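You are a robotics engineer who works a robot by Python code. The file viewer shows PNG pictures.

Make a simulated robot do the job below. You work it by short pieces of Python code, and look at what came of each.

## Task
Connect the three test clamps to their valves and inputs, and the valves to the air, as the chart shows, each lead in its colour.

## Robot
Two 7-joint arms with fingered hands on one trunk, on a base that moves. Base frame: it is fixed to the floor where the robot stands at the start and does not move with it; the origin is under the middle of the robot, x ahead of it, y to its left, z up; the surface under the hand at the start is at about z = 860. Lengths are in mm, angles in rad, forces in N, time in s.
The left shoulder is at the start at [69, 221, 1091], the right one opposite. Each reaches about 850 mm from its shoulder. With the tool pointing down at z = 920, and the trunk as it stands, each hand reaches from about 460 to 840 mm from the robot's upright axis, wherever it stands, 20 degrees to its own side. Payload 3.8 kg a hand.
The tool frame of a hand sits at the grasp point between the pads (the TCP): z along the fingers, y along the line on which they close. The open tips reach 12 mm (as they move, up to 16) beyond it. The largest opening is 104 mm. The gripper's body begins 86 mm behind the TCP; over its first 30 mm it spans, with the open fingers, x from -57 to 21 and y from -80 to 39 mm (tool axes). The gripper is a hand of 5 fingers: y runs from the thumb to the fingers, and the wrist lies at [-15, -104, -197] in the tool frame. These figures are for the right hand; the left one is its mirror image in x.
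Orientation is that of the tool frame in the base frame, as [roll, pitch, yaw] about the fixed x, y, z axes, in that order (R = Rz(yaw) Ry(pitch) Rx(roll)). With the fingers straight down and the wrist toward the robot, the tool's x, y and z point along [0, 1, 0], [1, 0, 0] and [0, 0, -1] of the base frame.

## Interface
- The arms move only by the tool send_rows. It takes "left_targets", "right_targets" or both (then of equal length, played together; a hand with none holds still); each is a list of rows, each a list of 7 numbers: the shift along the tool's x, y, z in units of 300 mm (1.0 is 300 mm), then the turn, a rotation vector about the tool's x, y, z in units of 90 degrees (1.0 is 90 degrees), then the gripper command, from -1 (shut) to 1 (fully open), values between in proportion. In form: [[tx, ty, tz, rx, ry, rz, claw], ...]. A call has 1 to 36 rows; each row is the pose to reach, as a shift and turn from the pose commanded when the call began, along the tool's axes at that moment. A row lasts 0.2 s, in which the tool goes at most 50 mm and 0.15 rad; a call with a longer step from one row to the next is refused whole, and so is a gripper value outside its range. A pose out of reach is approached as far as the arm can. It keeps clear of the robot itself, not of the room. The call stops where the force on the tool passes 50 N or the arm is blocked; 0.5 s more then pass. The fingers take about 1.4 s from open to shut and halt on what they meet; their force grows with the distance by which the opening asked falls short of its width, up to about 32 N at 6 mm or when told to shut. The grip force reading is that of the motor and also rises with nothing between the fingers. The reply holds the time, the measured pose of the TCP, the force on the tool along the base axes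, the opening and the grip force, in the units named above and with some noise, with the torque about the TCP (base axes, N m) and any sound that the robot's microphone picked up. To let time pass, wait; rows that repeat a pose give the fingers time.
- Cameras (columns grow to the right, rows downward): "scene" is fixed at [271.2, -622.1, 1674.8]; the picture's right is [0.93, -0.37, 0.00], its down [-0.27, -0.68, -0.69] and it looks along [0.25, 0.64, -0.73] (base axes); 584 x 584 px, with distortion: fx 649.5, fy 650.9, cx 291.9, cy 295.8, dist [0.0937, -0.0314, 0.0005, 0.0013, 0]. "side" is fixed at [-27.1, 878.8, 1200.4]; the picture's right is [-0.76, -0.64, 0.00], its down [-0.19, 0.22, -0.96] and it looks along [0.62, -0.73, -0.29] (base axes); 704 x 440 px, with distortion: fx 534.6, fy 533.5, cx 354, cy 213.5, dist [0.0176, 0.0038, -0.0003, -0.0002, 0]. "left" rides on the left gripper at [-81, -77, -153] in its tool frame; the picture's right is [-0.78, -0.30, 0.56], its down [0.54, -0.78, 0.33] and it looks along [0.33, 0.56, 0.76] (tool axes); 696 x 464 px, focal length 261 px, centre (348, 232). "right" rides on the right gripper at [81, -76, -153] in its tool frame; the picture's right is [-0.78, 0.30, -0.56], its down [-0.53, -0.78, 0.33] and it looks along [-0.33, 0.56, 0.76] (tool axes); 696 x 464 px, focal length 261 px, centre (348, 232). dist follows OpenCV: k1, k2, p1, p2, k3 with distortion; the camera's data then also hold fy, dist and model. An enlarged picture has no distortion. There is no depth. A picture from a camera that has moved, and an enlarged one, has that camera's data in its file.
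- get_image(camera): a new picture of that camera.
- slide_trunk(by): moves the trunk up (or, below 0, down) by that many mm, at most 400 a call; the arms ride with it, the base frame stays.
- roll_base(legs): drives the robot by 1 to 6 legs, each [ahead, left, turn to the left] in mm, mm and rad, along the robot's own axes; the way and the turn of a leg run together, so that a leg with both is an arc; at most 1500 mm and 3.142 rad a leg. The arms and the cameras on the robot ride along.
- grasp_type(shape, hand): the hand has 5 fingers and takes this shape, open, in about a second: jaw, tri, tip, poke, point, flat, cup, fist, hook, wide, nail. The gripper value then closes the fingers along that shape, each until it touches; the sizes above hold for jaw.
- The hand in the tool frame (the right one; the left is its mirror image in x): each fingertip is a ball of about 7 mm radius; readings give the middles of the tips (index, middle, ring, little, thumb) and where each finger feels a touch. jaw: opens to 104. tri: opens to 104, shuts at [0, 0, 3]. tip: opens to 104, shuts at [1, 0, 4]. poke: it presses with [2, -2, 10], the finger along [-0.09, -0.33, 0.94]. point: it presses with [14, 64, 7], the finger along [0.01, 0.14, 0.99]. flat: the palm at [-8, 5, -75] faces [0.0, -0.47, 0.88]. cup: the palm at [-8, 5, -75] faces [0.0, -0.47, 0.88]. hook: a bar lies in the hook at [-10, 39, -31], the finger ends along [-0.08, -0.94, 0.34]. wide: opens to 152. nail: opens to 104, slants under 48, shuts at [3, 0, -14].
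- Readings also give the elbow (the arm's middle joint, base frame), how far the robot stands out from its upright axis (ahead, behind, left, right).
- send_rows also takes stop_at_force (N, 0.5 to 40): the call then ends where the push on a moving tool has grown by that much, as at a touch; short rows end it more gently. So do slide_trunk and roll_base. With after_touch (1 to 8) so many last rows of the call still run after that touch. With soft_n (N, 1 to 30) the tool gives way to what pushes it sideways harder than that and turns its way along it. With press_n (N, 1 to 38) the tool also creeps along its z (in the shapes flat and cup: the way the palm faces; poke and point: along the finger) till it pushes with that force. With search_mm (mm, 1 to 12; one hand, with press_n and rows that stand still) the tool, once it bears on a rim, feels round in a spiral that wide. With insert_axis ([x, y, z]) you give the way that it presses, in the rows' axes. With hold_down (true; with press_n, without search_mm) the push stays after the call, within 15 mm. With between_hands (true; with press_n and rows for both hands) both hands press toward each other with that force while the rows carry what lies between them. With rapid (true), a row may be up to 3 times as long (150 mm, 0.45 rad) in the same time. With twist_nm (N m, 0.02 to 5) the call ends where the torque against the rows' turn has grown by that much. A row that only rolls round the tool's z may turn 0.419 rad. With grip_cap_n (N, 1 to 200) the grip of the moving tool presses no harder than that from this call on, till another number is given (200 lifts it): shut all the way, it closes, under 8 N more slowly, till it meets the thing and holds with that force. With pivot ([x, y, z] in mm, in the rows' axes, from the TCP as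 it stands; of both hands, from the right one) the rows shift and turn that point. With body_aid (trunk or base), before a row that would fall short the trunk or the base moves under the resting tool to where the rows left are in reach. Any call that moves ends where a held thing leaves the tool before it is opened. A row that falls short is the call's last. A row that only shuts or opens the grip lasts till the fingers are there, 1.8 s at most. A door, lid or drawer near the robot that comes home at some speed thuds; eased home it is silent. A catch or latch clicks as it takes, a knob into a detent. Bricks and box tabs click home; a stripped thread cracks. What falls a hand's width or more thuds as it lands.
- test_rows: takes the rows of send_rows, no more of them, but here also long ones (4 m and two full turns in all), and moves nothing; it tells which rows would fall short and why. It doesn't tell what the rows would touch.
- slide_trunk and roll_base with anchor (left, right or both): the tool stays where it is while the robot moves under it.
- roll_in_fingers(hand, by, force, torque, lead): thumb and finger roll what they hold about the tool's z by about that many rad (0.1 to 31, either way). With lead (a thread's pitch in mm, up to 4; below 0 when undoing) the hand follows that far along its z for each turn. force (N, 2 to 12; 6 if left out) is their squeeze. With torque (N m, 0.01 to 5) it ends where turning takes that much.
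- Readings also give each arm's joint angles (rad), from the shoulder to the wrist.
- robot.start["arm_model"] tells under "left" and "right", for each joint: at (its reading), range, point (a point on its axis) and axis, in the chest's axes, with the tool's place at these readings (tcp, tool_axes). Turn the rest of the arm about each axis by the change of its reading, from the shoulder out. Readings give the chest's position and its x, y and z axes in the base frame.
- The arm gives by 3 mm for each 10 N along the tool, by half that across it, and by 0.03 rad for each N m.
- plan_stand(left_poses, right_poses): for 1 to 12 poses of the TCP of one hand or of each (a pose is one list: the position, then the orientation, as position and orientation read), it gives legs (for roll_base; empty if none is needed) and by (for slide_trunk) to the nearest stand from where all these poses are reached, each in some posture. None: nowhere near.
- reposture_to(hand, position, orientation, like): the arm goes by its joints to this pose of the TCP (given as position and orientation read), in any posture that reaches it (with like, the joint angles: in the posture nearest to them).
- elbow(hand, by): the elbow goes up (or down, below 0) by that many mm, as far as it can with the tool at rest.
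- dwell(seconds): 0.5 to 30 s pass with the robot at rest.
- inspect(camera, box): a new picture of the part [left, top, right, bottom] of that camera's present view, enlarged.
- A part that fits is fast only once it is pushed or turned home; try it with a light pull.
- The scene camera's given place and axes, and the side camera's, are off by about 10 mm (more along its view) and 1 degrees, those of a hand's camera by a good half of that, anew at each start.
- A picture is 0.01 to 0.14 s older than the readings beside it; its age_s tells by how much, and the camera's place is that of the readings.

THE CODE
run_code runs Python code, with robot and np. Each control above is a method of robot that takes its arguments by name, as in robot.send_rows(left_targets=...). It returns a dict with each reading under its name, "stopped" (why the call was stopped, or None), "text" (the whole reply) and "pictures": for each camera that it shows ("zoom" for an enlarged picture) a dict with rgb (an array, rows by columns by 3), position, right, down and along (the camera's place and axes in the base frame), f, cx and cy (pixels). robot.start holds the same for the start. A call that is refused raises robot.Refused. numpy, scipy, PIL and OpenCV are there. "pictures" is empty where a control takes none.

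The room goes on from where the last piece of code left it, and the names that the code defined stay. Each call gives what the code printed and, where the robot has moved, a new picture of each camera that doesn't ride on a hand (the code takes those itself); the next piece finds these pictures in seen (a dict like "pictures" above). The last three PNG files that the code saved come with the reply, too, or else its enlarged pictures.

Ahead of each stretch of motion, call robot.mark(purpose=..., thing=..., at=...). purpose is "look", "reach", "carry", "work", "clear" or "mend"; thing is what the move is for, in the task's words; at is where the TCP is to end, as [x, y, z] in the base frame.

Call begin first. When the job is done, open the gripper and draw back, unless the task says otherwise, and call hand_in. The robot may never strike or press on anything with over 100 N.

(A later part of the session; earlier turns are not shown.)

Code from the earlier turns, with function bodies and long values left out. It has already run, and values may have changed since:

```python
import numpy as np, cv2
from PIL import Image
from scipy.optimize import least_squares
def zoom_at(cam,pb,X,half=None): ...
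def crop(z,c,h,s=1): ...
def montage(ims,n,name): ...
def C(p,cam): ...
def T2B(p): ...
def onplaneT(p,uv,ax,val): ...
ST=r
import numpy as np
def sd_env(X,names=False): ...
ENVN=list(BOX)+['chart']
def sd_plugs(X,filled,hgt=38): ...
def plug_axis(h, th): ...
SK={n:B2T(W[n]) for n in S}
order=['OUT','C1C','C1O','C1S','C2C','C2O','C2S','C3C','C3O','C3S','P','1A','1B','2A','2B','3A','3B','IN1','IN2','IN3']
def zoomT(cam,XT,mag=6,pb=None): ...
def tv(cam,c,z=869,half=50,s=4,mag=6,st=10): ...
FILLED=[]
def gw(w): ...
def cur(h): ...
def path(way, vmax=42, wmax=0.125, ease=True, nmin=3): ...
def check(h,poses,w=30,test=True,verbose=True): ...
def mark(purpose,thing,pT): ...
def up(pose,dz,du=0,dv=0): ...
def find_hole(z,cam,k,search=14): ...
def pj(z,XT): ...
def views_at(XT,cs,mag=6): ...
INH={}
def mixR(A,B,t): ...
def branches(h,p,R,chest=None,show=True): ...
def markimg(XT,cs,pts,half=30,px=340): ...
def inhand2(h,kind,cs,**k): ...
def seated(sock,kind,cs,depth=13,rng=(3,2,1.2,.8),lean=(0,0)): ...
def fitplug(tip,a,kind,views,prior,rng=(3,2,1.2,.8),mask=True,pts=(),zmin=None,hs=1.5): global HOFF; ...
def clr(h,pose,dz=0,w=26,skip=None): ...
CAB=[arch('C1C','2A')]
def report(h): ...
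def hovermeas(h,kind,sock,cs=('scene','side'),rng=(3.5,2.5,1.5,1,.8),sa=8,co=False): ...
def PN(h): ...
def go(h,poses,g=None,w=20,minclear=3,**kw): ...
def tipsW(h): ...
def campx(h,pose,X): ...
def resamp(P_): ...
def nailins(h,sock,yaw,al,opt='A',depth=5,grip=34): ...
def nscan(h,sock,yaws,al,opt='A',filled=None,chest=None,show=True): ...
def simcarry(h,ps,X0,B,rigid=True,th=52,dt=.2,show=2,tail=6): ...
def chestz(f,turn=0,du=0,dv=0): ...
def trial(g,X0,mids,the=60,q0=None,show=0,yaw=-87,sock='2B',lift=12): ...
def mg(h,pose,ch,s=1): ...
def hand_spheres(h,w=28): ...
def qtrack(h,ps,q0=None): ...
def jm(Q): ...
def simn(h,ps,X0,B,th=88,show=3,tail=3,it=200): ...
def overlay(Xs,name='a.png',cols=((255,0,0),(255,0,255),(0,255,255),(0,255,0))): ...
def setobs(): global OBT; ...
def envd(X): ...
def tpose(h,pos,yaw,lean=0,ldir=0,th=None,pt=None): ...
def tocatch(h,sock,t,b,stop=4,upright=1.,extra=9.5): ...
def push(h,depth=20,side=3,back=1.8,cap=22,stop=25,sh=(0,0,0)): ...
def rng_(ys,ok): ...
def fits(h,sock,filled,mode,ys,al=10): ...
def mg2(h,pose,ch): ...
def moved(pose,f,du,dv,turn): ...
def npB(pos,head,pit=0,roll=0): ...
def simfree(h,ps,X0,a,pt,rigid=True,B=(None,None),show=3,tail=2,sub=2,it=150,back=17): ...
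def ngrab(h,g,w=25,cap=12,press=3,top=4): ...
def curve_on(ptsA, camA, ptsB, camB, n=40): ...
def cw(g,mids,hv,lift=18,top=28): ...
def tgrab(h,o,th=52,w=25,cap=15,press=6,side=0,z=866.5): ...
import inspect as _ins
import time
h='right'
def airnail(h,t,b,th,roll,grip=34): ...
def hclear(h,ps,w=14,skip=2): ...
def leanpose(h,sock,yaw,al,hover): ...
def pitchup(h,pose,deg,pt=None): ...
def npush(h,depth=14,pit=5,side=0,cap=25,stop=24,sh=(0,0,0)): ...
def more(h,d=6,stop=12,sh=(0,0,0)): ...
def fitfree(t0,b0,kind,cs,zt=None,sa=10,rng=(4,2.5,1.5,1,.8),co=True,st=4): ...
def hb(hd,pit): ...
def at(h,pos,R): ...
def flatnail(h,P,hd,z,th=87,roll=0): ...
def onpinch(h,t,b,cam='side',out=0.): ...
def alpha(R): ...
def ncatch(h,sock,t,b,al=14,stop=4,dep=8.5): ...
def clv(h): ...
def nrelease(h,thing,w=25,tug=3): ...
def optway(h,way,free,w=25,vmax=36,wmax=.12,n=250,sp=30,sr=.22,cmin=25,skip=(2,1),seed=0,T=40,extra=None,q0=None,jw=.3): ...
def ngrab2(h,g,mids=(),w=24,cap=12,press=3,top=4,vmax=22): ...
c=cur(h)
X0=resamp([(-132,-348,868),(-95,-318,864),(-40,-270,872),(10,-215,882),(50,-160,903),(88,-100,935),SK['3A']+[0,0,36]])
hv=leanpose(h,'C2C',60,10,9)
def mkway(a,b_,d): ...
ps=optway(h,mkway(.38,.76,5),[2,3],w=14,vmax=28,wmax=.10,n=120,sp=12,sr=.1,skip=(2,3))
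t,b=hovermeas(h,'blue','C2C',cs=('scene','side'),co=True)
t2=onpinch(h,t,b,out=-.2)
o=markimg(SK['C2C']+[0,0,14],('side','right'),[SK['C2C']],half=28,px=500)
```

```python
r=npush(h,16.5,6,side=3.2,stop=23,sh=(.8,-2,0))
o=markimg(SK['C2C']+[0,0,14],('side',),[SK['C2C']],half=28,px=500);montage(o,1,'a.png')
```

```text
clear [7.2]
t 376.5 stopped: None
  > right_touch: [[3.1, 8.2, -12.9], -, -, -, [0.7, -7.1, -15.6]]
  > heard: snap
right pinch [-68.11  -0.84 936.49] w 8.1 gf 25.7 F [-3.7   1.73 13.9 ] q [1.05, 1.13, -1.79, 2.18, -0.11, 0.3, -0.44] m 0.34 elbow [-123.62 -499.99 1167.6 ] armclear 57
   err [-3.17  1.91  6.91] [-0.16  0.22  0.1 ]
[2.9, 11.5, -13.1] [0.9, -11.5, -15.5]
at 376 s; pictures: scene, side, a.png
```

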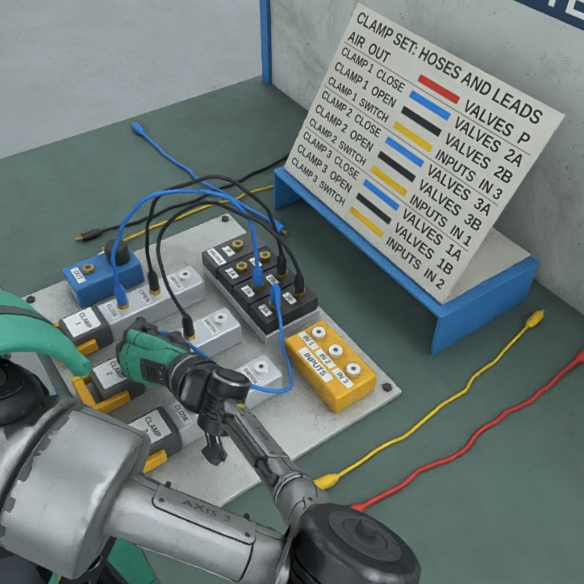

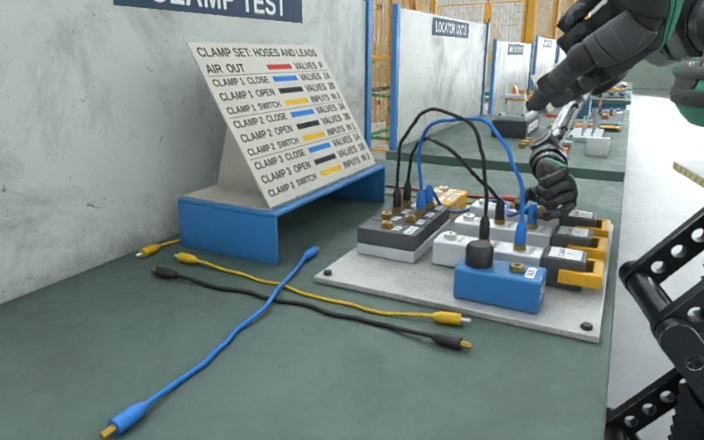

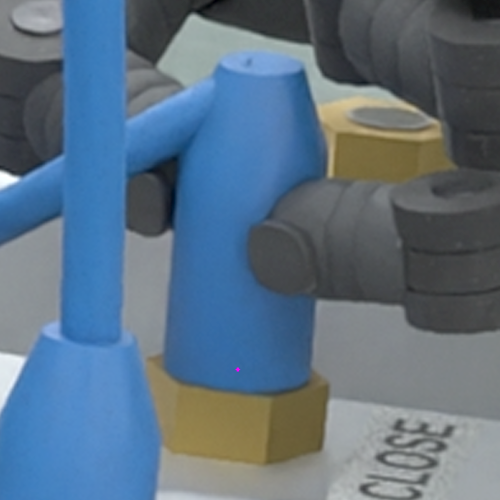

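```python
r=nrelease(h,'blue lead in clamp 2 CLOSE');FILLED.append('C2C')
def why(h,sock,yaw,al,filled,depth=6,grip=33,w=14):
    p,R=nailins(h,sock,yaw,al,'A',depth,grip);Hs=hand_spheres(h,w);X=Hs[:,:3]@R.T+p;D=(sd_env(X,True)-Hs[:,3:]);j=np.unravel_index(D.argmin(),D.shape)
    ds=(sd_plugs(X,[k for k in order if k!=sock],0)-Hs[:,3]-2);dp=sd_plugs(X,[k for k in filled if k!=sock],36)-Hs[:,3]
    return min((D.min(),ENVN[j[1]],j[0]),(ds.min(),'nut',ds.argmin()),(dp.min(),'plug',dp.argmin()))
def whymap(h,sock,yaws,als,filled=None,**k):
    for y in yaws:print(sock,y,' | '.join('%4.0f %-6s#%-2d'%why(h,sock,y,a,filled or FILLED,**k) for a in als))
whymap(h,'C2S',range(40,135,10),(10,14,18,22,26))
whymap(h,'IN1',range(10,125,15),(10,14,18),FILLED+['C2S'])
```

```text
t 378.3 stopped: None
  > left_mean force: [-0.26, -0.24, 0.14]
  > right_mean force: [-2.1, -1.26, 0.38]
right pinch [-69.71  -2.42 941.59] w 26.9 gf 0.1 F [-1.98 -1.37  0.3 ] q [1.07, 1.14, -1.8, 2.2, -0.12, 0.28, -0.43] m 0.31 elbow [-124.86 -503.8  1169.1 ] armclear 62
   err [ 1.56 -3.47 -4.81] [-0.23 -0.27 -0.3 ]
C2S 40  -13 plug  #6  |  -10 plug  #6  |   -7 plug  #6  |   -5 plug  #6  |   -2 plug  #6 
C2S 50  -10 plug  #6  |   -9 plug  #6  |   -7 plug  #6  |   -5 plug  #6  |   -2 plug  #6 
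C2S 60   -9 plug  #4  |   -8 plug  #4  |   -7 plug  #4  |   -6 plug  #4  |   -5 plug  #4 
C2S 70   -7 plug  #4  |   -7 plug  #4  |   -7 plug  #4  |   -6 plug  #4  |   -5 plug  #4 
C2S 80  -19 inputs#48 |  -18 inputs#48 |  -15 inputs#48 |   -4 inputs#48 |    0 plug  #4 
C2S 90  -39 inputs#48 |  -27 inputs#48 |  -16 inputs#48 |   -4 inputs#48 |    5 plug  #3 
C2S 100  -39 inputs#48 |  -27 inputs#48 |  -26 nut   #48 |  -15 nut   #48 |   -3 nut   #48
C2S 110  -21 inputs#48 |  -20 inputs#48 |  -16 inputs#48 |   -4 inputs#48 |    8 inputs#48
C2S 120   -2 inputs#48 |    0 inputs#48 |    2 inputs#48 |    7 inputs#48 |   13 plug  #14
C2S 130   -6 plug  #14 |   -5 plug  #14 |   -3 plug  #14 |    0 plug  #14 |    4 plug  #14
IN1 10   -1 panel #48 |   11 panel #48 |   17 nut   #10
IN1 25    4 panel #48 |   14 panel #48 |   19 nut   #10
IN1 40    9 table #48 |   20 nut   #11 |   22 nut   #11
IN1 55    9 table #48 |   21 table #48 |   25 nut   #12
IN1 70    9 table #48 |   21 table #48 |   27 nut   #12
IN1 85    9 table #48 |   21 table #48 |   27 inputs#3 
IN1 100    9 table #48 |   21 table #48 |   27 stand #46
IN1 115  -18 chart #47 |  -18 chart #47 |  -16 chart #47
at 378 s; pictures: scene, side
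```

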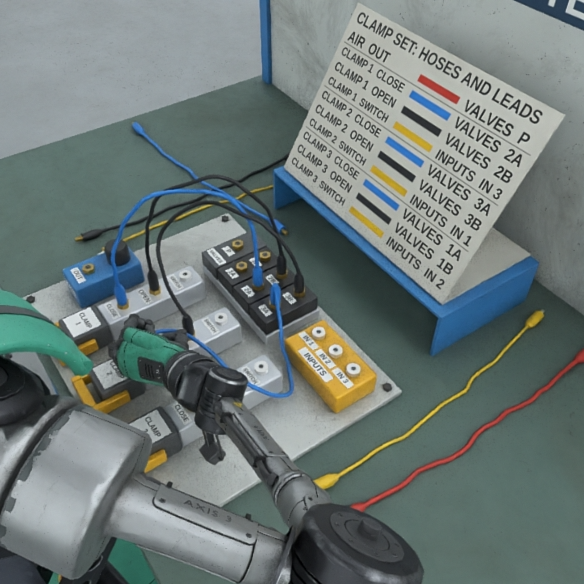

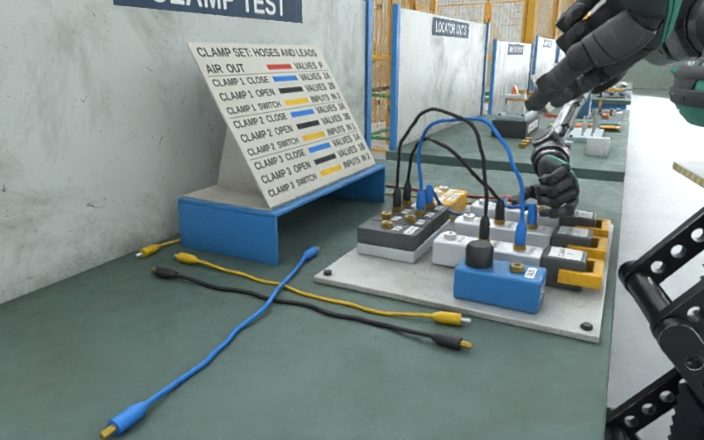

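```python
KB2=np.array([SK['C2C']+[0,0,34],(-45,-45,940),(-20,-90,925),(0,-135,918),(25,-175,912),(62,-182,912),(92,-140,922),(108,-90,943),SK['3A']+[0,0,36]],float);CAB.append(KB2);setobs()
PT=np.array([-19,-300,868.]);PB_=hb(180,0)
g=flatnail(h,PT-PB_*35,180,868.5,66,-2);clr(h,g,w=22);branches(h,*g)
c=cur(h);pre=(g[0]-g[1][:,2]*34,g[1])
way=[c,(c[0]-c[1][:,2]*40+[0,0,8],c[1]),at(h,(-70,-140,1000),mixR(c[1],g[1],.25)),at(h,(-10,-265,965),mixR(c[1],g[1],.8)),pre]
ps=optway(h,way,[2,3],w=22,n=150,skip=(3,1))
hv=nailins(h,'C2S',88,26,'A',-9,35);branches(h,*hv);print(hclear(h,[hv,up(hv,-15)]))
for u_ in(-160,-200):branches(h,*at(h,(u_,-320,950),hv[1]))
```

```text
clear env -1 panel [  3.  38. -16.] | nuts 66 [-38.  18. -90.] | plugs 217 [-38.  18. -90.]
   q6+1 0.85 [1.07, 1.29, -1.58, 1.56, -0.85, 1.16, 1.83] elbow [-148.19 -530.28 1195.62]
   q6-1 0.74 [0.57, 1.24, -0.96, 1.56, 2.1, -1.27, -1.22] elbow [-168.37 -531.26 1159.96]
opt: 150 tries J 11.1 rows 24 jm 0.13 clear 31 jump 1.41 qend [-1.02, 2.3, 0.09, 1.57, 0.05, 1.0, 1.31] [[2.1, 0.5, 0.4, -0.6, 0.6, 1.8], [-1.7, -1.1, 0.7, 1.5, -0.1, -1.0]] (True, 'every row is in reach')
   q6+1 0.73 [1.4, 0.8, -1.83, 1.54, -0.36, 1.1, -0.01] elbow [ -46.31 -419.63 1196.17]
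   q6-1 0.32 [0.5, 0.44, -0.47, 1.54, 1.8, -1.65, -2.68] elbow [-138.14 -363.15 1021.09]
[8.4  4.58]
   q6+1 0.25 [1.72, -0.01, 2.31, 2.06, 0.96, 1.76, -1.99] elbow [ -12.97 -236.07 1261.18]
   q6-1 0.25 [1.72, -0.01, 2.31, 2.06, -2.18, -1.76, 1.15] elbow [ -12.97 -236.07 1261.18]
   q6+1 0.27 [1.63, -0.05, 2.28, 2.16, 1.0, 1.74, -2.14] elbow [ -15.24 -225.98 1236.26]
   q6-1 0.27 [1.63, -0.05, 2.28, 2.16, -2.14, -1.74, 1.01] elbow [ -15.24 -225.98 1236.26]
at 378 s; pictures: scene, side
```

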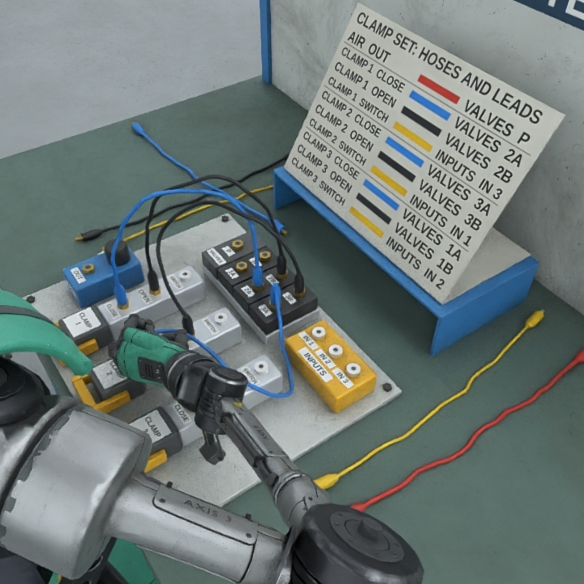

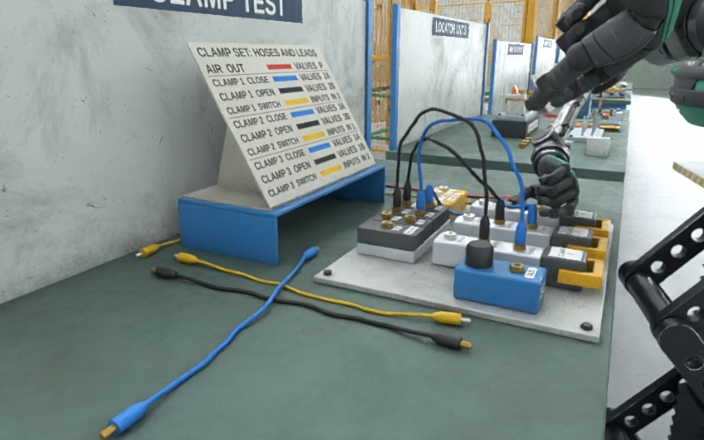

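```python
way=[c,(c[0]-c[1][:,2]*36+[0,0,8],c[1]),at(h,(-20,-120,1005),mixR(c[1],g[1],.25)),at(h,(30,-255,975),mixR(c[1],g[1],.8)),pre]
ps=optway(h,way,[2,3],w=22,n=200,skip=(3,1),jw=.6,seed=1)
mark('reach','yellow lead for clamp 2 SWITCH',g[0])
r=go(h,ps,gw(22),w=22,minclear=0)
t,b,tl0=seated('C2C','blue',('scene','side'))
PT,PB_=fitfree(PT,PB_,'yellow',('scene','right'),860.3,sa=10,st=6)
p=robot.get_image(camera='right')['pictures']['right'];Image.fromarray(cv2.resize(p['rgb'],None,fx=1.5,fy=1.5)).save('a.png')
```

```text
opt: 200 tries J 11.0 rows 21 jm 0.10 clear 32 jump 0.40 qend [-1.06, 2.17, 0.23, 1.57, -0.15, 1.0, 1.45] [[-0.3, -0.0, 0.4, 1.0, -1.0, -0.3], [0.3, -1.5, 0.6, -0.8, -0.6, -0.3]] (True, 'every row is in reach')
21 rows; min: hand 25@0, plugs 3@0, arm 68@0, other 403@0, body 91@1, joint% 10@20 hd1  jump 0.40 qend [-1.06, 2.17, 0.23, 1.57, -0.15, 1.0, 1.45]
t 383.0 stopped: None
right pinch [  28.74 -298.24  881.04] w 21.2 gf 0.0 F [ 0.41  0.41 -0.3 ] q [1.03, 1.29, -1.43, 1.54, -0.89, 1.26, 1.9] m 0.75 elbow [-147.34 -531.36 1197.2 ] armclear 134
   err [ 4.34  1.74 -1.02] [-0.09  0.48  0.01]
C2C depth 12.7 lean [-1.63 -7.36] edges [29, 32] sd [0.11 0.21 0.19 0.35 0.56]
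tip [  -9.85 -302.79  869.37] pinch [  23.77 -307.76  868.21] heading 171.6 pitch -2.0 [44, 37] [0.26 0.32 0.71 0.71 0.48]
at 383 s; pictures: scene, side, m.png, a.png
```

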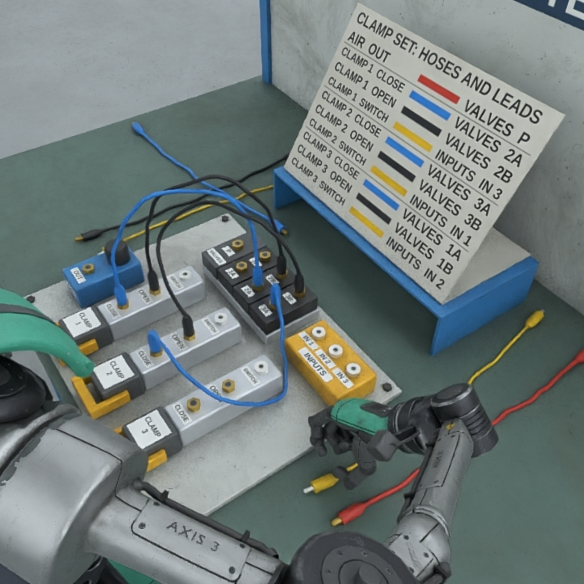

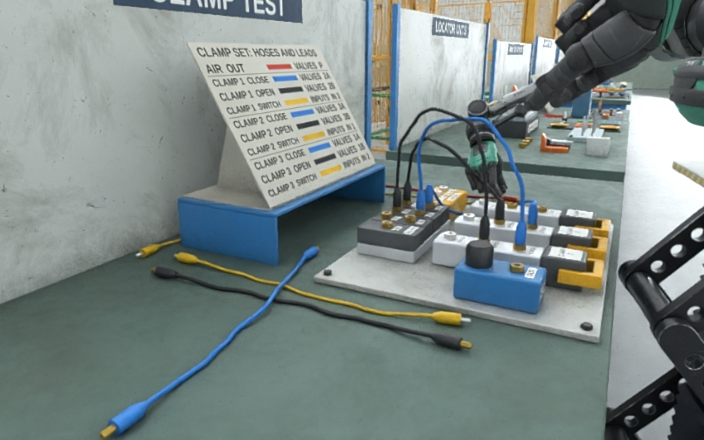

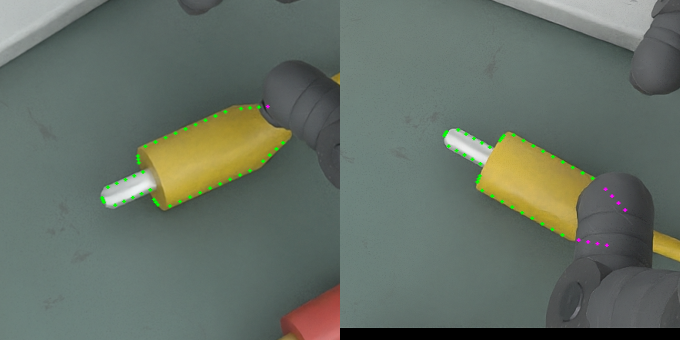

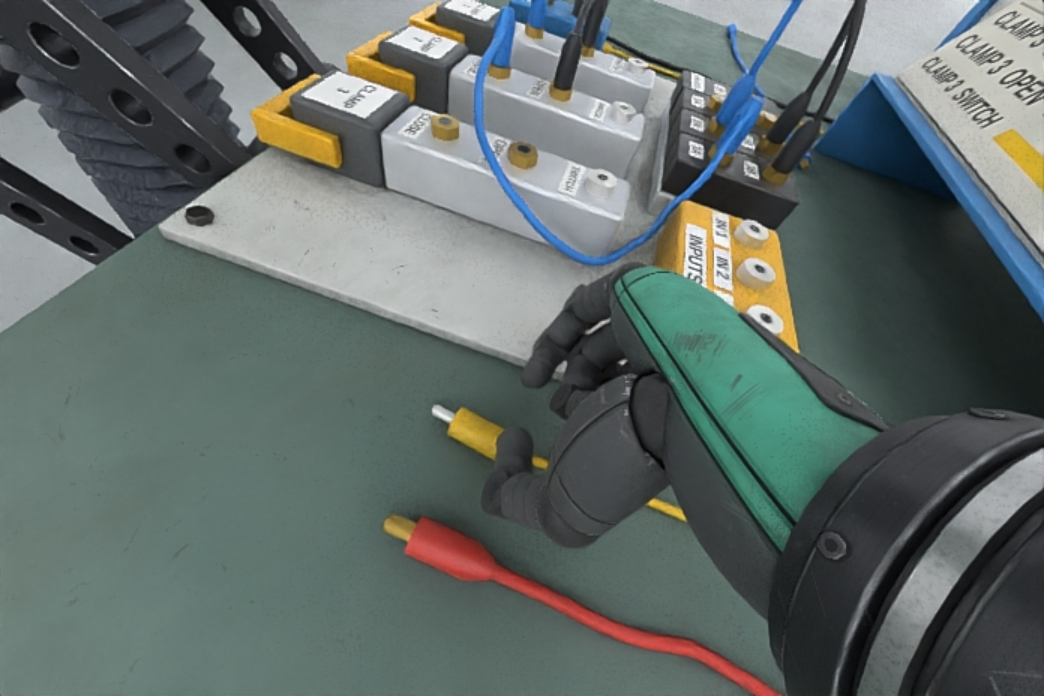

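```python
RT_,RB_=fitfree(np.array([-10,-365,868.]),hb(175,0),'red',('scene','right'),860.3,sa=10,st=8)
g=flatnail(h,PT-PB_*34.5,173,868.8,66,-1.5);clr(h,g,w=22)
Hs=hand_spheres(h,22);X=Hs[:,:3]@g[1].T+g[0];seg=RT_-np.outer(np.arange(13,50,3),RB_);d=np.linalg.norm(X[:,None]-seg[None],axis=2).min(1)-Hs[:,3]-7.5;print(d.min(),d.argmin(),np.sort((X[:,2]-Hs[:,3]-860.3).round(1))[:10])
```

```text
tip [  -6.63 -357.57  867.69] pinch [  27.23 -360.36  868.81] heading 175.3 pitch 1.9 [43, 45] [0.25 0.21 0.52 0.56 0.51]
clear env 2 table [  3. -30. -15.] | nuts 73 [-38.  18. -90.] | plugs 222 [  3.  45. -36.]
-4.761372156073934 10 [1.6 1.6 1.7 1.7 3.1 3.3 6.6 6.9 6.9 7.1]
at 383 s; pictures: m.png
```

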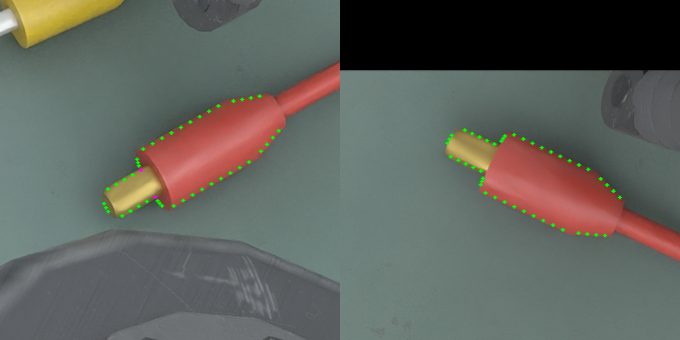

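```python
g=(g[0]+g[1][:,1]*2.0,g[1])
r=ngrab2(h,g,[(g[0]-g[1][:,2]*8+[0,0,10],g[1])],w=22,vmax=12,top=3)
p,R=cur(h);INH[h]=((PT-p)@R,PB_@R)
t,b,tl=inhand2(h,'yellow',('scene','right'));report(h);montage(tl,len(tl),'m.png')
```

```text
5 rows; min: hand 5@4, plugs 210@0, arm 108@4, other 488@0, body 283@4, joint% 77@0 table  jump 0.07 qend [1.01, 1.33, -1.51, 1.56, -0.84, 1.11, 1.89]
t 384.3 stopped: None
right pinch [  17.09 -304.69  854.53] w 21.2 gf 0.0 F [0.12 0.07 0.5 ] q [0.96, 1.33, -1.44, 1.57, -0.86, 1.11, 1.9] m 0.90 elbow [-161.2  -537.54 1197.8 ] armclear 109
   err [-2.18 -0.45  0.18] [ 0.1  -0.05  0.22]
t 387.4 stopped: None
  > left_mean force: [-0.05, -0.07, 0.06]
  > right_mean force: [0.1, 0.02, 1.44]
  > right_touch: [[3.7, 7.9, -15.0], -, -, -, [2.4, -10.2, -13.4]]
right pinch [  19.34 -305.65  849.23] w 11.6 gf 11.9 F [0.14 0.58 4.3 ] q [0.95, 1.32, -1.45, 1.55, -0.86, 1.11, 1.89] m 0.90 elbow [-159.14 -532.49 1192.3 ] armclear 104
   err [-1.68 -1.77 -5.12] [-0.12 -0.14 -0.09]
   tips [  4.3  12.3 -14.4] [  3.7 -12.4 -15.9] z [867.9, 868.4]
tip [ -11.42 -307.23  872.63] moved in hand [-1.57 -4.44  3.26] lean [-57.21  -0.77] edges [38, 38] sd [0.54 0.69 1.67 0.78 0.48]
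in hand: theta 69.4 skew -7.8 pinch from tip 34.9 lateral -0.2 outward -2.6
at 388 s; pictures: scene, side, m.png
```

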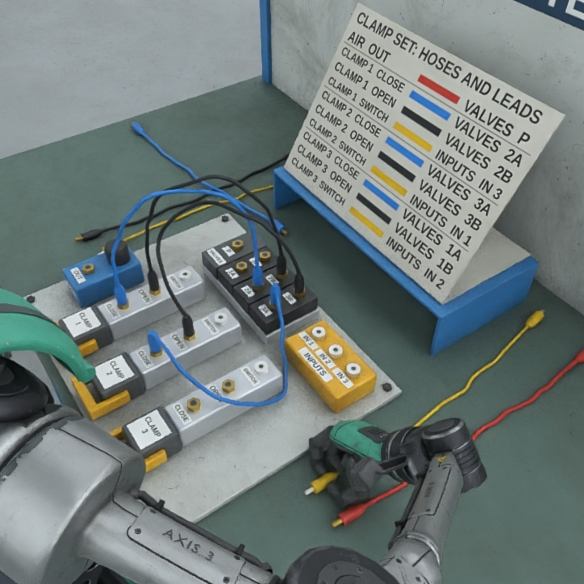

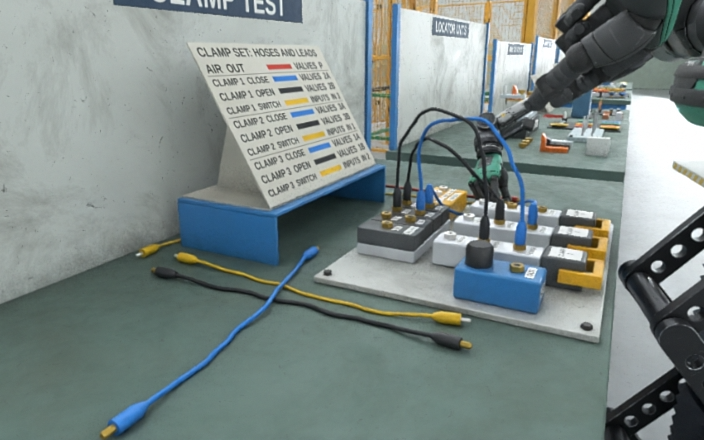

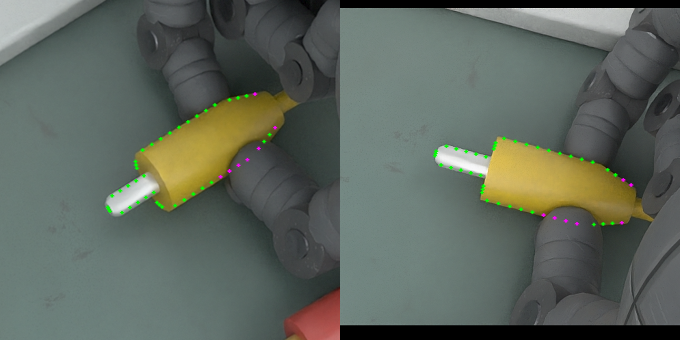

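```python
c=cur(h);sc=C(seen['scene'],'scene')
Xy=[onplaneT(sc,np.array(px,float),2,863) for px in((360,464),(400,438),(440,408),(470,381),(497,353),(527,325))];print(np.round(Xy))
INH[h]=(np.array([35.5,-3.5,-2.5]),plug_axis(h,np.radians(69)))
hv=leanpose(h,'C2S',88,26,9);print(hclear(h,[hv,up(hv,-15)]))
way=[c,up(c,18,-8),at(h,(-90,-325,925),mixR(c[1],hv[1],.3)),at(h,(-195,-325,960),mixR(c[1],hv[1],.65)),at(h,(-110,-215,1010),mixR(c[1],hv[1],.92)),at(h,(20,-85,1005),hv[1]),up(hv,12),hv]
X0=resamp([c[0]+c[1]@PN(h)+[15,0,0]]+Xy);print(np.linalg.norm(np.diff(X0,axis=0),axis=1).sum())
def reach_u(ps):return max(0,min((p+R@PN(h))[0] for p,R in ps)+192)*.3
ps=optway(h,way,[2,3,4],w=14,vmax=32,wmax=.11,n=200,sp=15,skip=(2,4),extra=reach_u)
o=simfree(h,ps,X0,INH[h][1],PN(h),rigid=False,show=4,back=15);check(h,ps,14);
```

```text
[[  78. -311.  863.]
 [ 150. -311.  863.]
 [ 231. -305.  863.]
 [ 302. -295.  863.]
 [ 375. -280.  863.]
 [ 458. -266.  863.]]
[6.44 1.45]
422.3450222798915
opt: 200 tries J 8.5 rows 29 jm 0.30 clear 30 jump 0.46 qend [1.36, 0.8, -1.78, 1.54, -0.4, 1.1, 0.01] [[0.4, -1.3, 0.2, 0.0, -0.1, 0.9], [-0.0, 0.8, 0.3, -0.0, 1.6, 0.1], [1.1, 0.2, 1.4, -0.7, 0.6, 0.4]] (True, 'every row is in reach')
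0 [  21. -307.  875.] piv 0 skew 0 q1 [ 139. -306.  865.] mid [ 241. -299.  863.] q3 [ 343. -285.  863.] end [ 445. -268.  862.] dir 10/2
4 [ -29. -325.  911.] piv 0 skew 0 q1 [  83. -311.  882.] mid [ 184. -299.  866.] q3 [ 286. -287.  863.] end [ 388. -276.  862.] dir 6/2
8 [ -94. -344.  931.] piv 0 skew 0 q1 [  13. -326.  897.] mid [ 111. -313.  871.] q3 [ 213. -299.  863.] end [ 315. -285.  862.] dir 8/2
12 [-195. -315.  963.] piv 0 skew 0 q1 [ -94. -308.  920.] mid [   2. -304.  883.] q3 [ 103. -301.  866.] end [ 206. -296.  862.] dir 3/2
16 [-146. -259. 1014.] piv 0 skew 0 q1 [ -84. -269.  940.] mid [  -3. -284.  881.] q3 [  98. -294.  863.] end [ 201. -297.  862.] dir -1/2
20 [ -59. -181. 1027.] piv 0 skew 0 q1 [ -47. -214.  947.] mid [  12. -260.  878.] q3 [ 108. -290.  863.] end [ 210. -302.  862.] dir -5/2
24 [  20.  -86. 1005.] piv 0 skew 0 q1 [   8. -154.  946.] mid [  39. -230.  886.] q3 [ 120. -287.  863.] end [ 219. -313.  862.] dir -11/2
28 [ 30. -14. 965.] piv 0 skew 0 q1 [  36. -111.  950.] mid [  67. -203.  919.] q3 [ 133. -273.  883.] end [ 221. -322.  861.] dir -27/10
29 [ 30. -14. 965.] piv 0 skew 0 q1 [  37. -111.  950.] mid [  67. -204.  919.] q3 [ 133. -273.  884.] end [ 220. -324.  861.] dir -28/10
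29 rows; min: hand 8@0, plugs 3@28, arm 83@28, other 434@27, body 91@16, joint% 30@15 table  jump 0.46 qend [1.36, 0.8, -1.78, 1.54, -0.4, 1.1, 0.01]
   test: every row is in reach
at 388 s; pictures: scene, side
```

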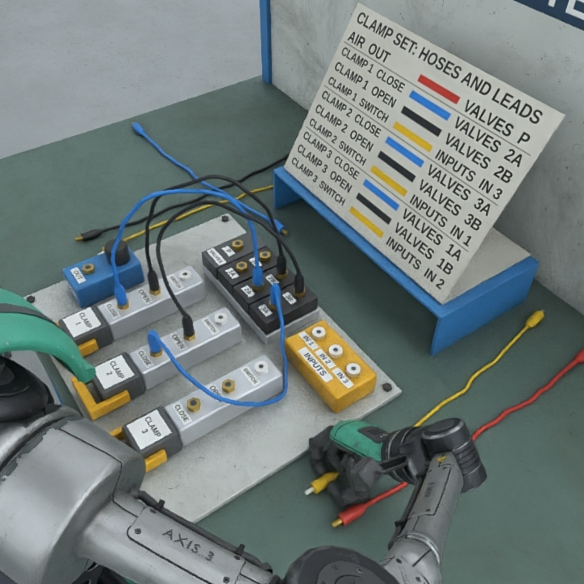

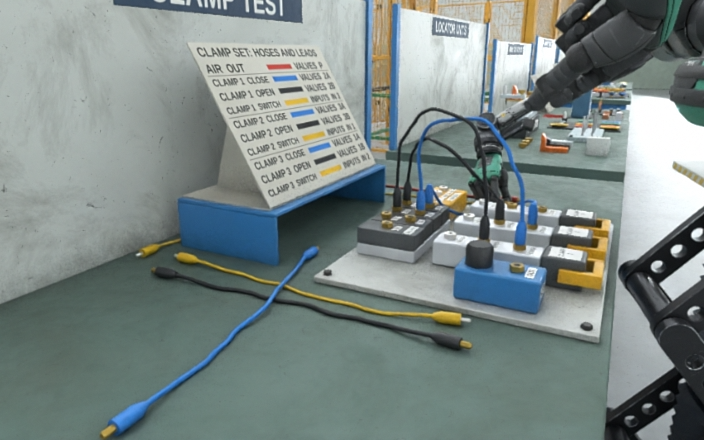

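```python
mark('carry','yellow lead to clamp 2 SWITCH',hv[0])
e=up(hv,6);ps=ps[:-1];ps[-1]=e
r=go(h,ps,-1,w=14,ref=c)
time.sleep(1.2)
t,b=hovermeas(h,'yellow','C2S',cs=('scene','side'),co=True,sa=12)
```

```text
28 rows; min: hand 8@0, plugs 6@27, arm 89@27, other 434@27, body 91@16, joint% 30@15 table  jump 0.46 qend [1.37, 0.8, -1.78, 1.56, -0.4, 1.1, 0.02]
t 393.7 stopped: None
  > right_touch: [[3.7, 6.6, -14.1], -, -, -, [2.4, -8.7, -15.7]]
right pinch [ 28.84   4.59 964.93] w 9.7 gf 5.3 F [-0.32 -0.03  0.7 ] q [1.1, 0.81, -1.4, 1.57, -0.66, 1.19, 0.19] m 0.81 elbow [ -69.96 -426.52 1145.8 ] armclear 90
   err [-1.38  1.02  0.26] [-0.01 -0.17  0.36]
in hand: theta 63.1 skew -2.1 pinch from tip 36.4 lateral -0.7 outward -3.5
tip-socket [-0.94  1.58 13.15] lean [2.28 0.79] edges [0, 17, 39] sd [0.45 1.69 0.51 0.76 0.66] [array([ 1.18, -0.77, -0.34])]
at 394 s; pictures: scene, side, m.png
```

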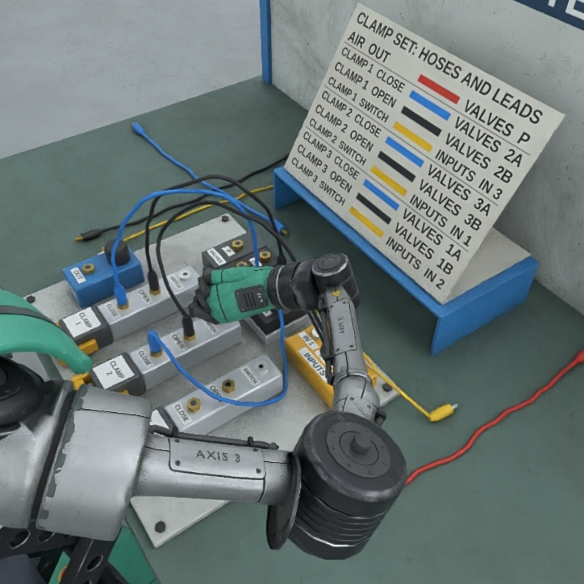

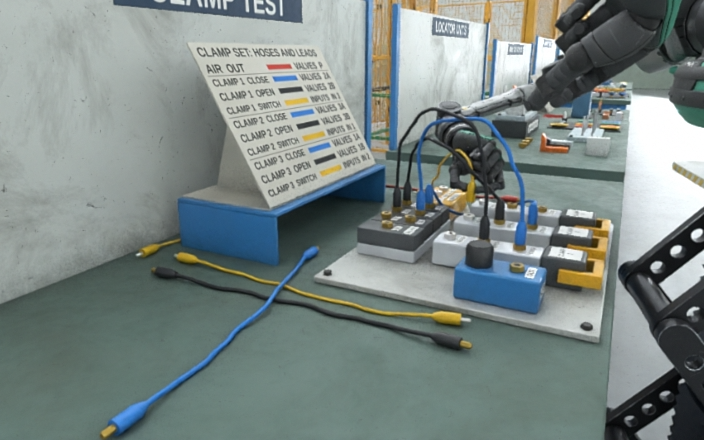

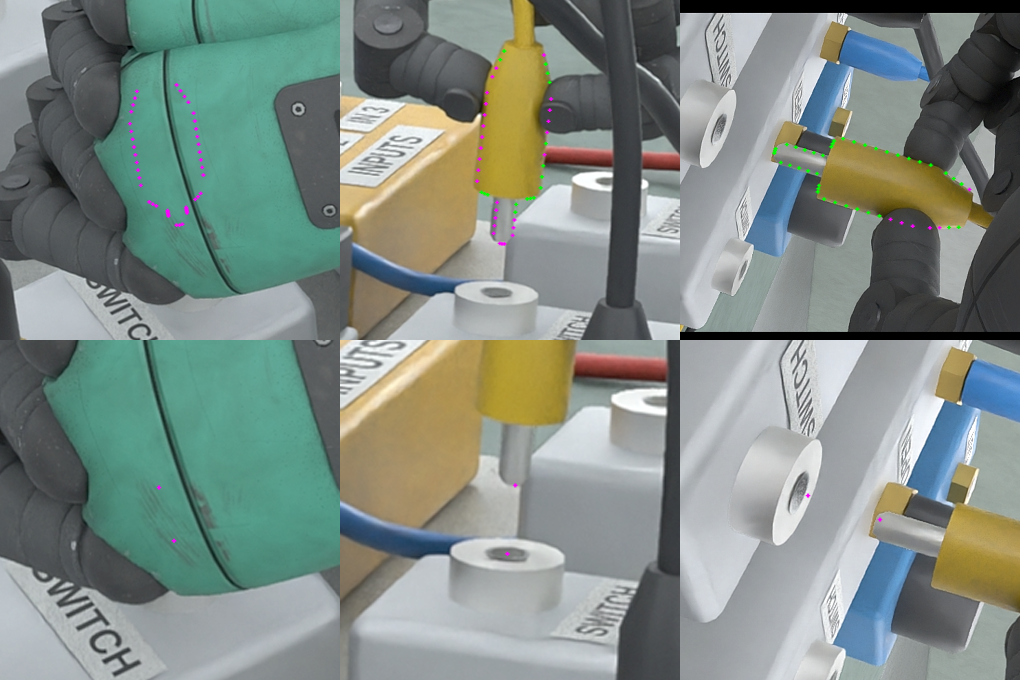

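```python
print(ST['right_fingertips']);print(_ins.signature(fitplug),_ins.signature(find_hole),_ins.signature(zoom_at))
import dis
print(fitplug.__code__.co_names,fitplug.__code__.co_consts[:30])
V=views_at(SK['C2S']+[0,0,15],('side','right'));print([list(v.keys()) for v in V])
ims=[]
for z in V:
    sc_=z['f']/((T2B(SK['C2S'])-z['position'])@z['along']);cc=pj(z,SK['C2S']+[0,0,8])[0];s=600/2/16/sc_;ims.append(cv2.resize(crop(z,cc,16*sc_,s),(600,600)));z['_c']=(cc,s)
montage(ims,2,'a.png')
```

```text
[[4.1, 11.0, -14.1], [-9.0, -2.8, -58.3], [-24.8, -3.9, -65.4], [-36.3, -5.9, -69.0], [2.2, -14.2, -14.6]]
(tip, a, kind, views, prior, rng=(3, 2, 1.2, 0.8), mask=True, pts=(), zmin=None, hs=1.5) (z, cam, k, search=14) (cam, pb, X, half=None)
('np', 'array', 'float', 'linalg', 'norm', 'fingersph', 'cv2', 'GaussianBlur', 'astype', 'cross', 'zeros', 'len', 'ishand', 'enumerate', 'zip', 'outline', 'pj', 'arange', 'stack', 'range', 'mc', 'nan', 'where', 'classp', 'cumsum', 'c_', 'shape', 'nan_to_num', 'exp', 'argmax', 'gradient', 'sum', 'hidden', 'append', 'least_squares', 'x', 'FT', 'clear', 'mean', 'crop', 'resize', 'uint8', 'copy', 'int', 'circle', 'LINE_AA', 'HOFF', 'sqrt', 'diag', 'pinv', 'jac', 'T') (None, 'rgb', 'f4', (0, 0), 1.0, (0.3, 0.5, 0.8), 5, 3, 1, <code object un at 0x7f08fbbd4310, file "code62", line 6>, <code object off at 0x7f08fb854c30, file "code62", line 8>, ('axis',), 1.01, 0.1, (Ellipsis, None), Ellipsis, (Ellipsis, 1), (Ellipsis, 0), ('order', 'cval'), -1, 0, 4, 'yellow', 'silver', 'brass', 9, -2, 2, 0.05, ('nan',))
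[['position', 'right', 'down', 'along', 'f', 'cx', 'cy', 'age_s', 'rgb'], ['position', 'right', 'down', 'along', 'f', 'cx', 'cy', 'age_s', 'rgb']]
at 394 s; pictures: a.png
```

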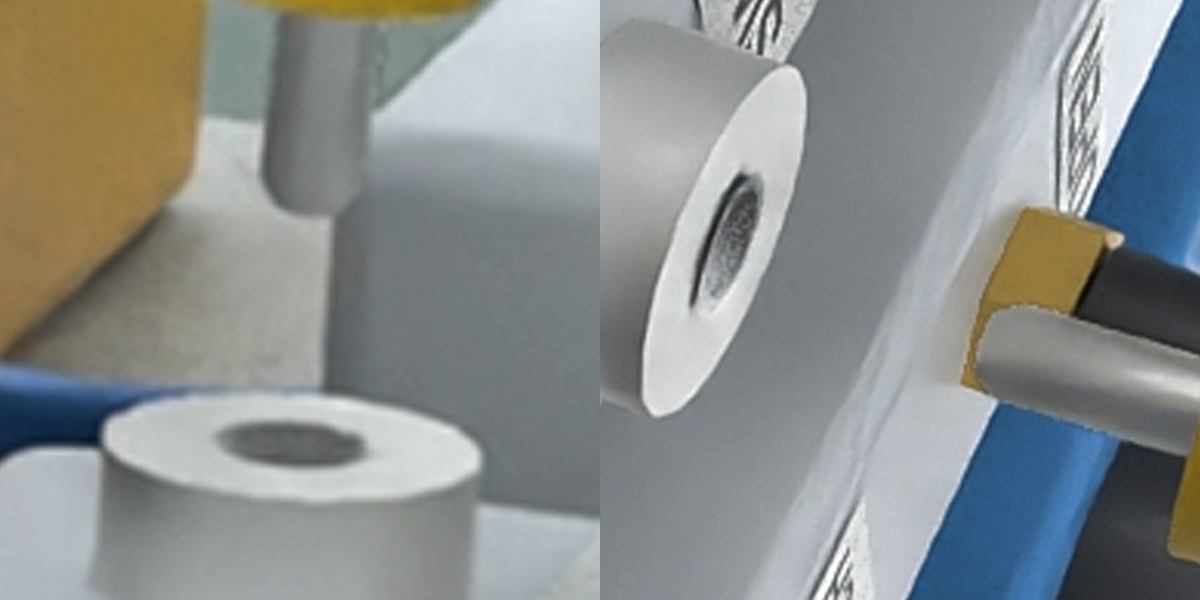

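```python
def relviews(sock,cs,zc=8,half=16):
    global RV;RV=views_at(SK[sock]+[0,0,15],cs);ims=[]
    for z in RV:
        sc_=z['f']/((T2B(SK[sock])-z['position'])@z['along']);cc=pj(z,SK[sock]+[0,0,zc])[0];s=600/2/half/sc_;ims.append(cv2.resize(crop(z,cc,half*sc_,s),(600,600)));z['_c']=(cc,s)
    montage(ims,len(ims),'a.png')
def relsolve(sock,clicks,d0,sd0=3):
    def r(d):return np.concatenate([((pj(z,SK[sock]+d)[0]-pj(z,SK[sock])[0])*z['_c'][1]-(np.array(tp)-ho))/5 for z,(ho,tp) in zip(RV,clicks)]+[(d-d0)/sd0])
    s=least_squares(r,d0);print('offset',s.x,'sd',np.sqrt(np.diag(np.linalg.inv(s.jac.T@s.jac))),'res',s.fun.round(1));return SK[sock]+s.x
RV=V
t2=relsolve('C2S',[((292,447),(312,207)),((724,240),(984,345))],t-SK['C2S'])
I,T=tipsW(h);print((I+T)/2-SK['C2S'])
```

```text
offset [-0.98  3.64 14.39] sd [0.31 0.74 0.2 ] res [-0.4  0.   0.1 -0.4 -0.   0.7  0.4]
[-3.08  4.62 49.54]
at 394 s; pictures: none, as the robot has not moved
```

```python
t2=SK['C2S']+[-1.,3.9,14.4];b=np.array([.04,0,-1.]);b/=np.linalg.norm(b);p,R=cur(h);INH[h]=((t2-p)@R,b@R)
mark('work','yellow lead into clamp 2 SWITCH',cur(h)[0]-[0,0,27])
r=ncatch(h,'C2S',t2,b,al=27,stop=3.5,dep=7.5)
o=markimg(SK['C2S']+[0,0,14],('side','right'),[SK['C2S']],half=28,px=500);montage(o,2,'a.png')
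```

```text
clear [9. 7. 5. 3. 3. 2. 2. 2. 2. 2. 3.]
t 396.5 stopped: stopped in row 11 (right hand): the force on the tool changed by as much as was asked; the commanded pose now lies on the row's line, as far along as the tool got
  > right_touch: [[3.3, 6.8, -13.9], -, -, -, [2.3, -9.8, -15.2]]
right pinch [ 29.57   0.38 946.72] w 9.3 gf 8.8 F [0.56 0.17 1.3 ] q [1.07, 0.8, -1.4, 1.53, -0.68, 1.2, 0.16] m 0.81 elbow [ -71.01 -424.93 1138.8 ] armclear 72
   err [-1.68 -0.23  3.93] [ 0.71 -0.07  0.07]
pinch over socket [-1.67 -0.27 31.44] L 35.2
at 397 s; pictures: scene, side, a.png
```

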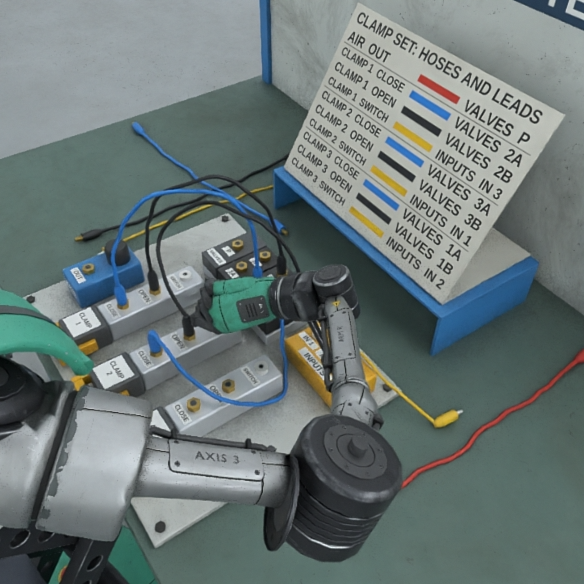

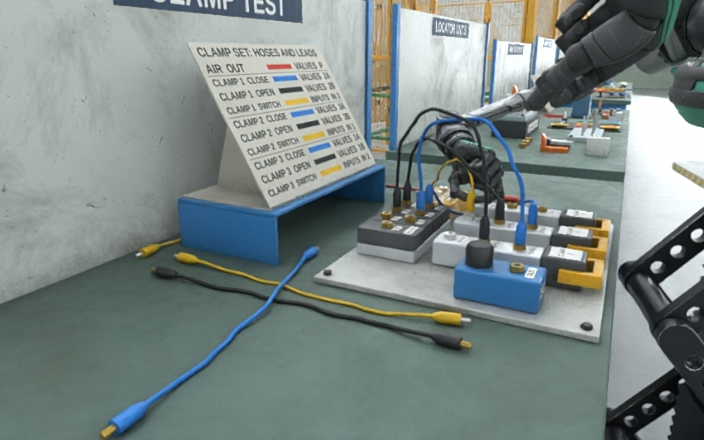

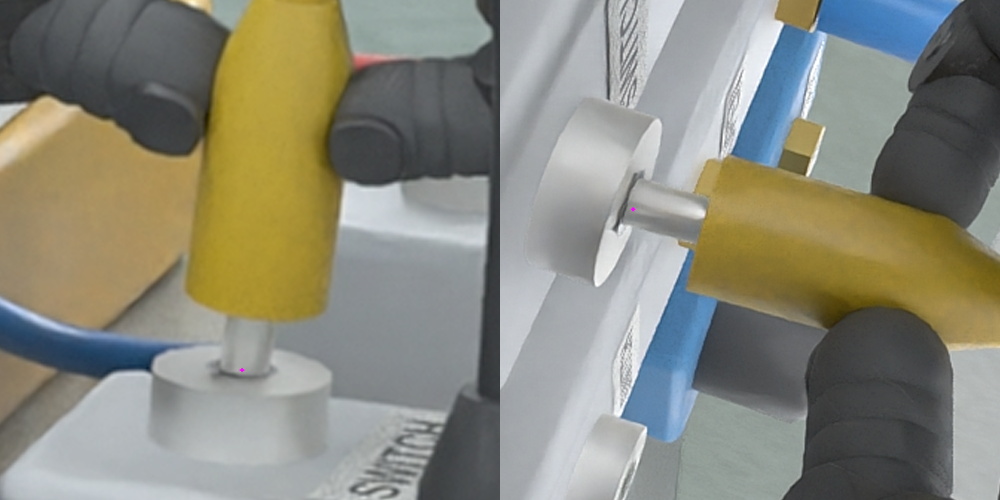

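```python
r=npush(h,16,5,side=2.2,stop=22,sh=(3.2,0,-.5))
o=markimg(SK['C2S']+[0,0,14],('side','right'),[SK['C2S']],half=28,px=500);montage(o,2,'a.png')
```

```text
clear [4.32]
t 398.7 stopped: None
  > right_touch: [[3.8, 8.6, -13.1], -, -, -, [1.5, -8.1, -14.8]]
  > heard: snap
right pinch [ 34.81  -0.24 933.52] w 9.0 gf 24.6 F [-2.53  0.62 10.1 ] q [1.11, 0.77, -1.44, 1.5, -0.73, 1.2, 0.24] m 0.80 elbow [ -64.04 -412.01 1143.6 ] armclear 75
   err [-0.14  0.13  4.79] [-0.16 -0.07 -0.05]
[3.0, 10.8, -13.5] [1.5, -12.1, -16.2]
at 399 s; pictures: scene, side, a.png
```

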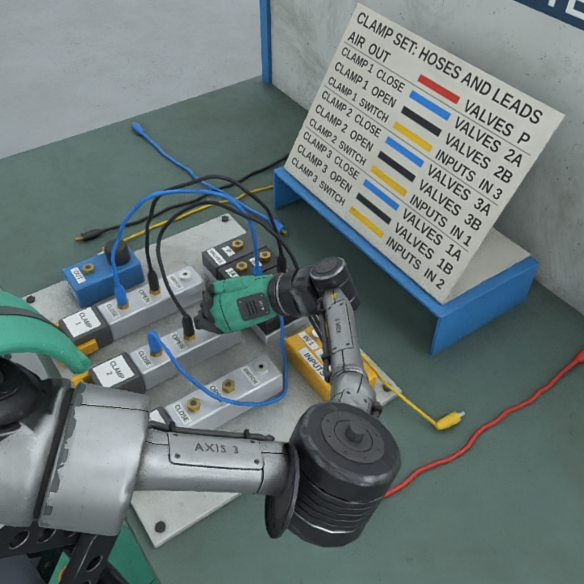

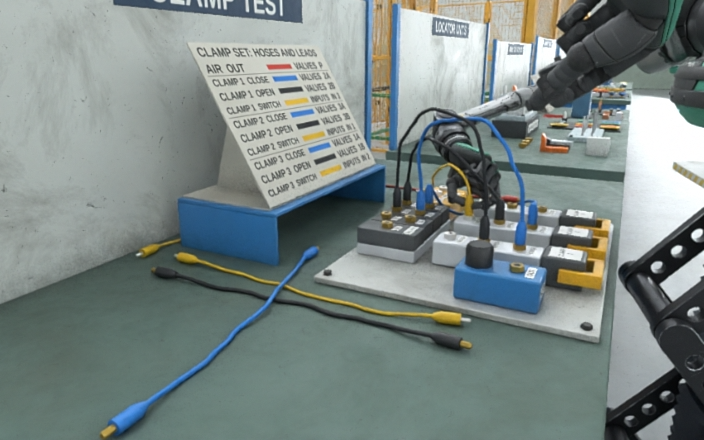

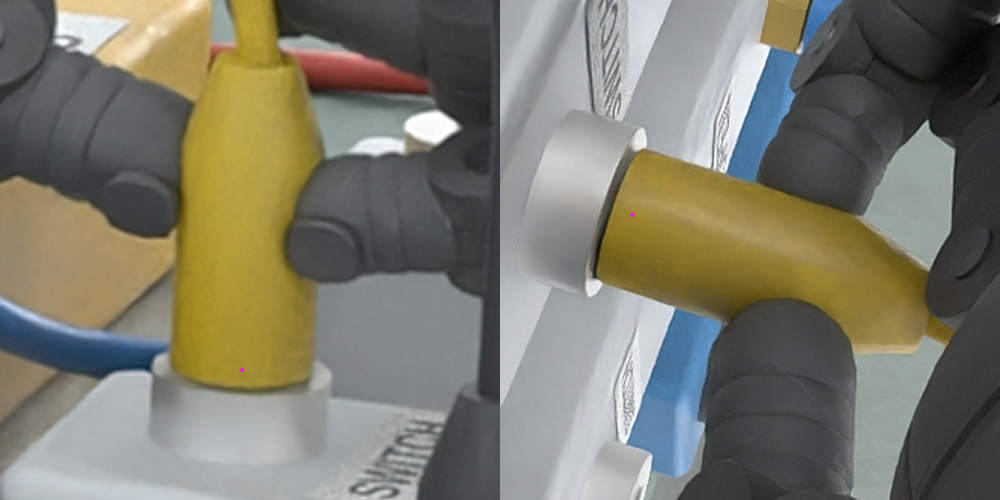

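```python
r=nrelease(h,'yellow lead in clamp 2 SWITCH',w=20,tug=2.5);FILLED.append('C2S')
sc=C(seen['scene'],'scene');t0=onplaneT(sc,np.array([464,413.]),2,868);t1=onplaneT(sc,np.array([437,426.]),2,868)
PT,PB_=fitfree(t0,t0-t1,'yellow',('scene',),860.3,sa=10,st=6)
Image.fromarray(tv('scene',(245,-325),half=70,s=4,mag=5)).save('a.png')
zs=zoomT('side',[80,-100,960],4);Image.fromarray(zs['rgb']).save('b.png')
```

```text
t 400.5 stopped: None
  > left_mean force: [-0.36, -0.18, 0.18]
  > right_mean force: [0.64, -0.25, 0.42]
right pinch [ 34.66   0.42 936.62] w 20.7 gf 0.1 F [ 0.17 -0.14  2.  ] q [1.11, 0.77, -1.44, 1.5, -0.73, 1.21, 0.24] m 0.80 elbow [ -60.5  -413.08 1144.8 ] armclear 78
   err [-0.01  0.52 -4.19] [ 0.12  0.06 -0.07]
tip [ 250.14 -332.67  867.91] pinch [ 216.37 -328.68  867.81] heading -6.7 pitch -0.2 [0] [6.01 6.93 2.14 3.98 3.44]
at 403 s; pictures: scene, side, m.png, a.png, b.png
```

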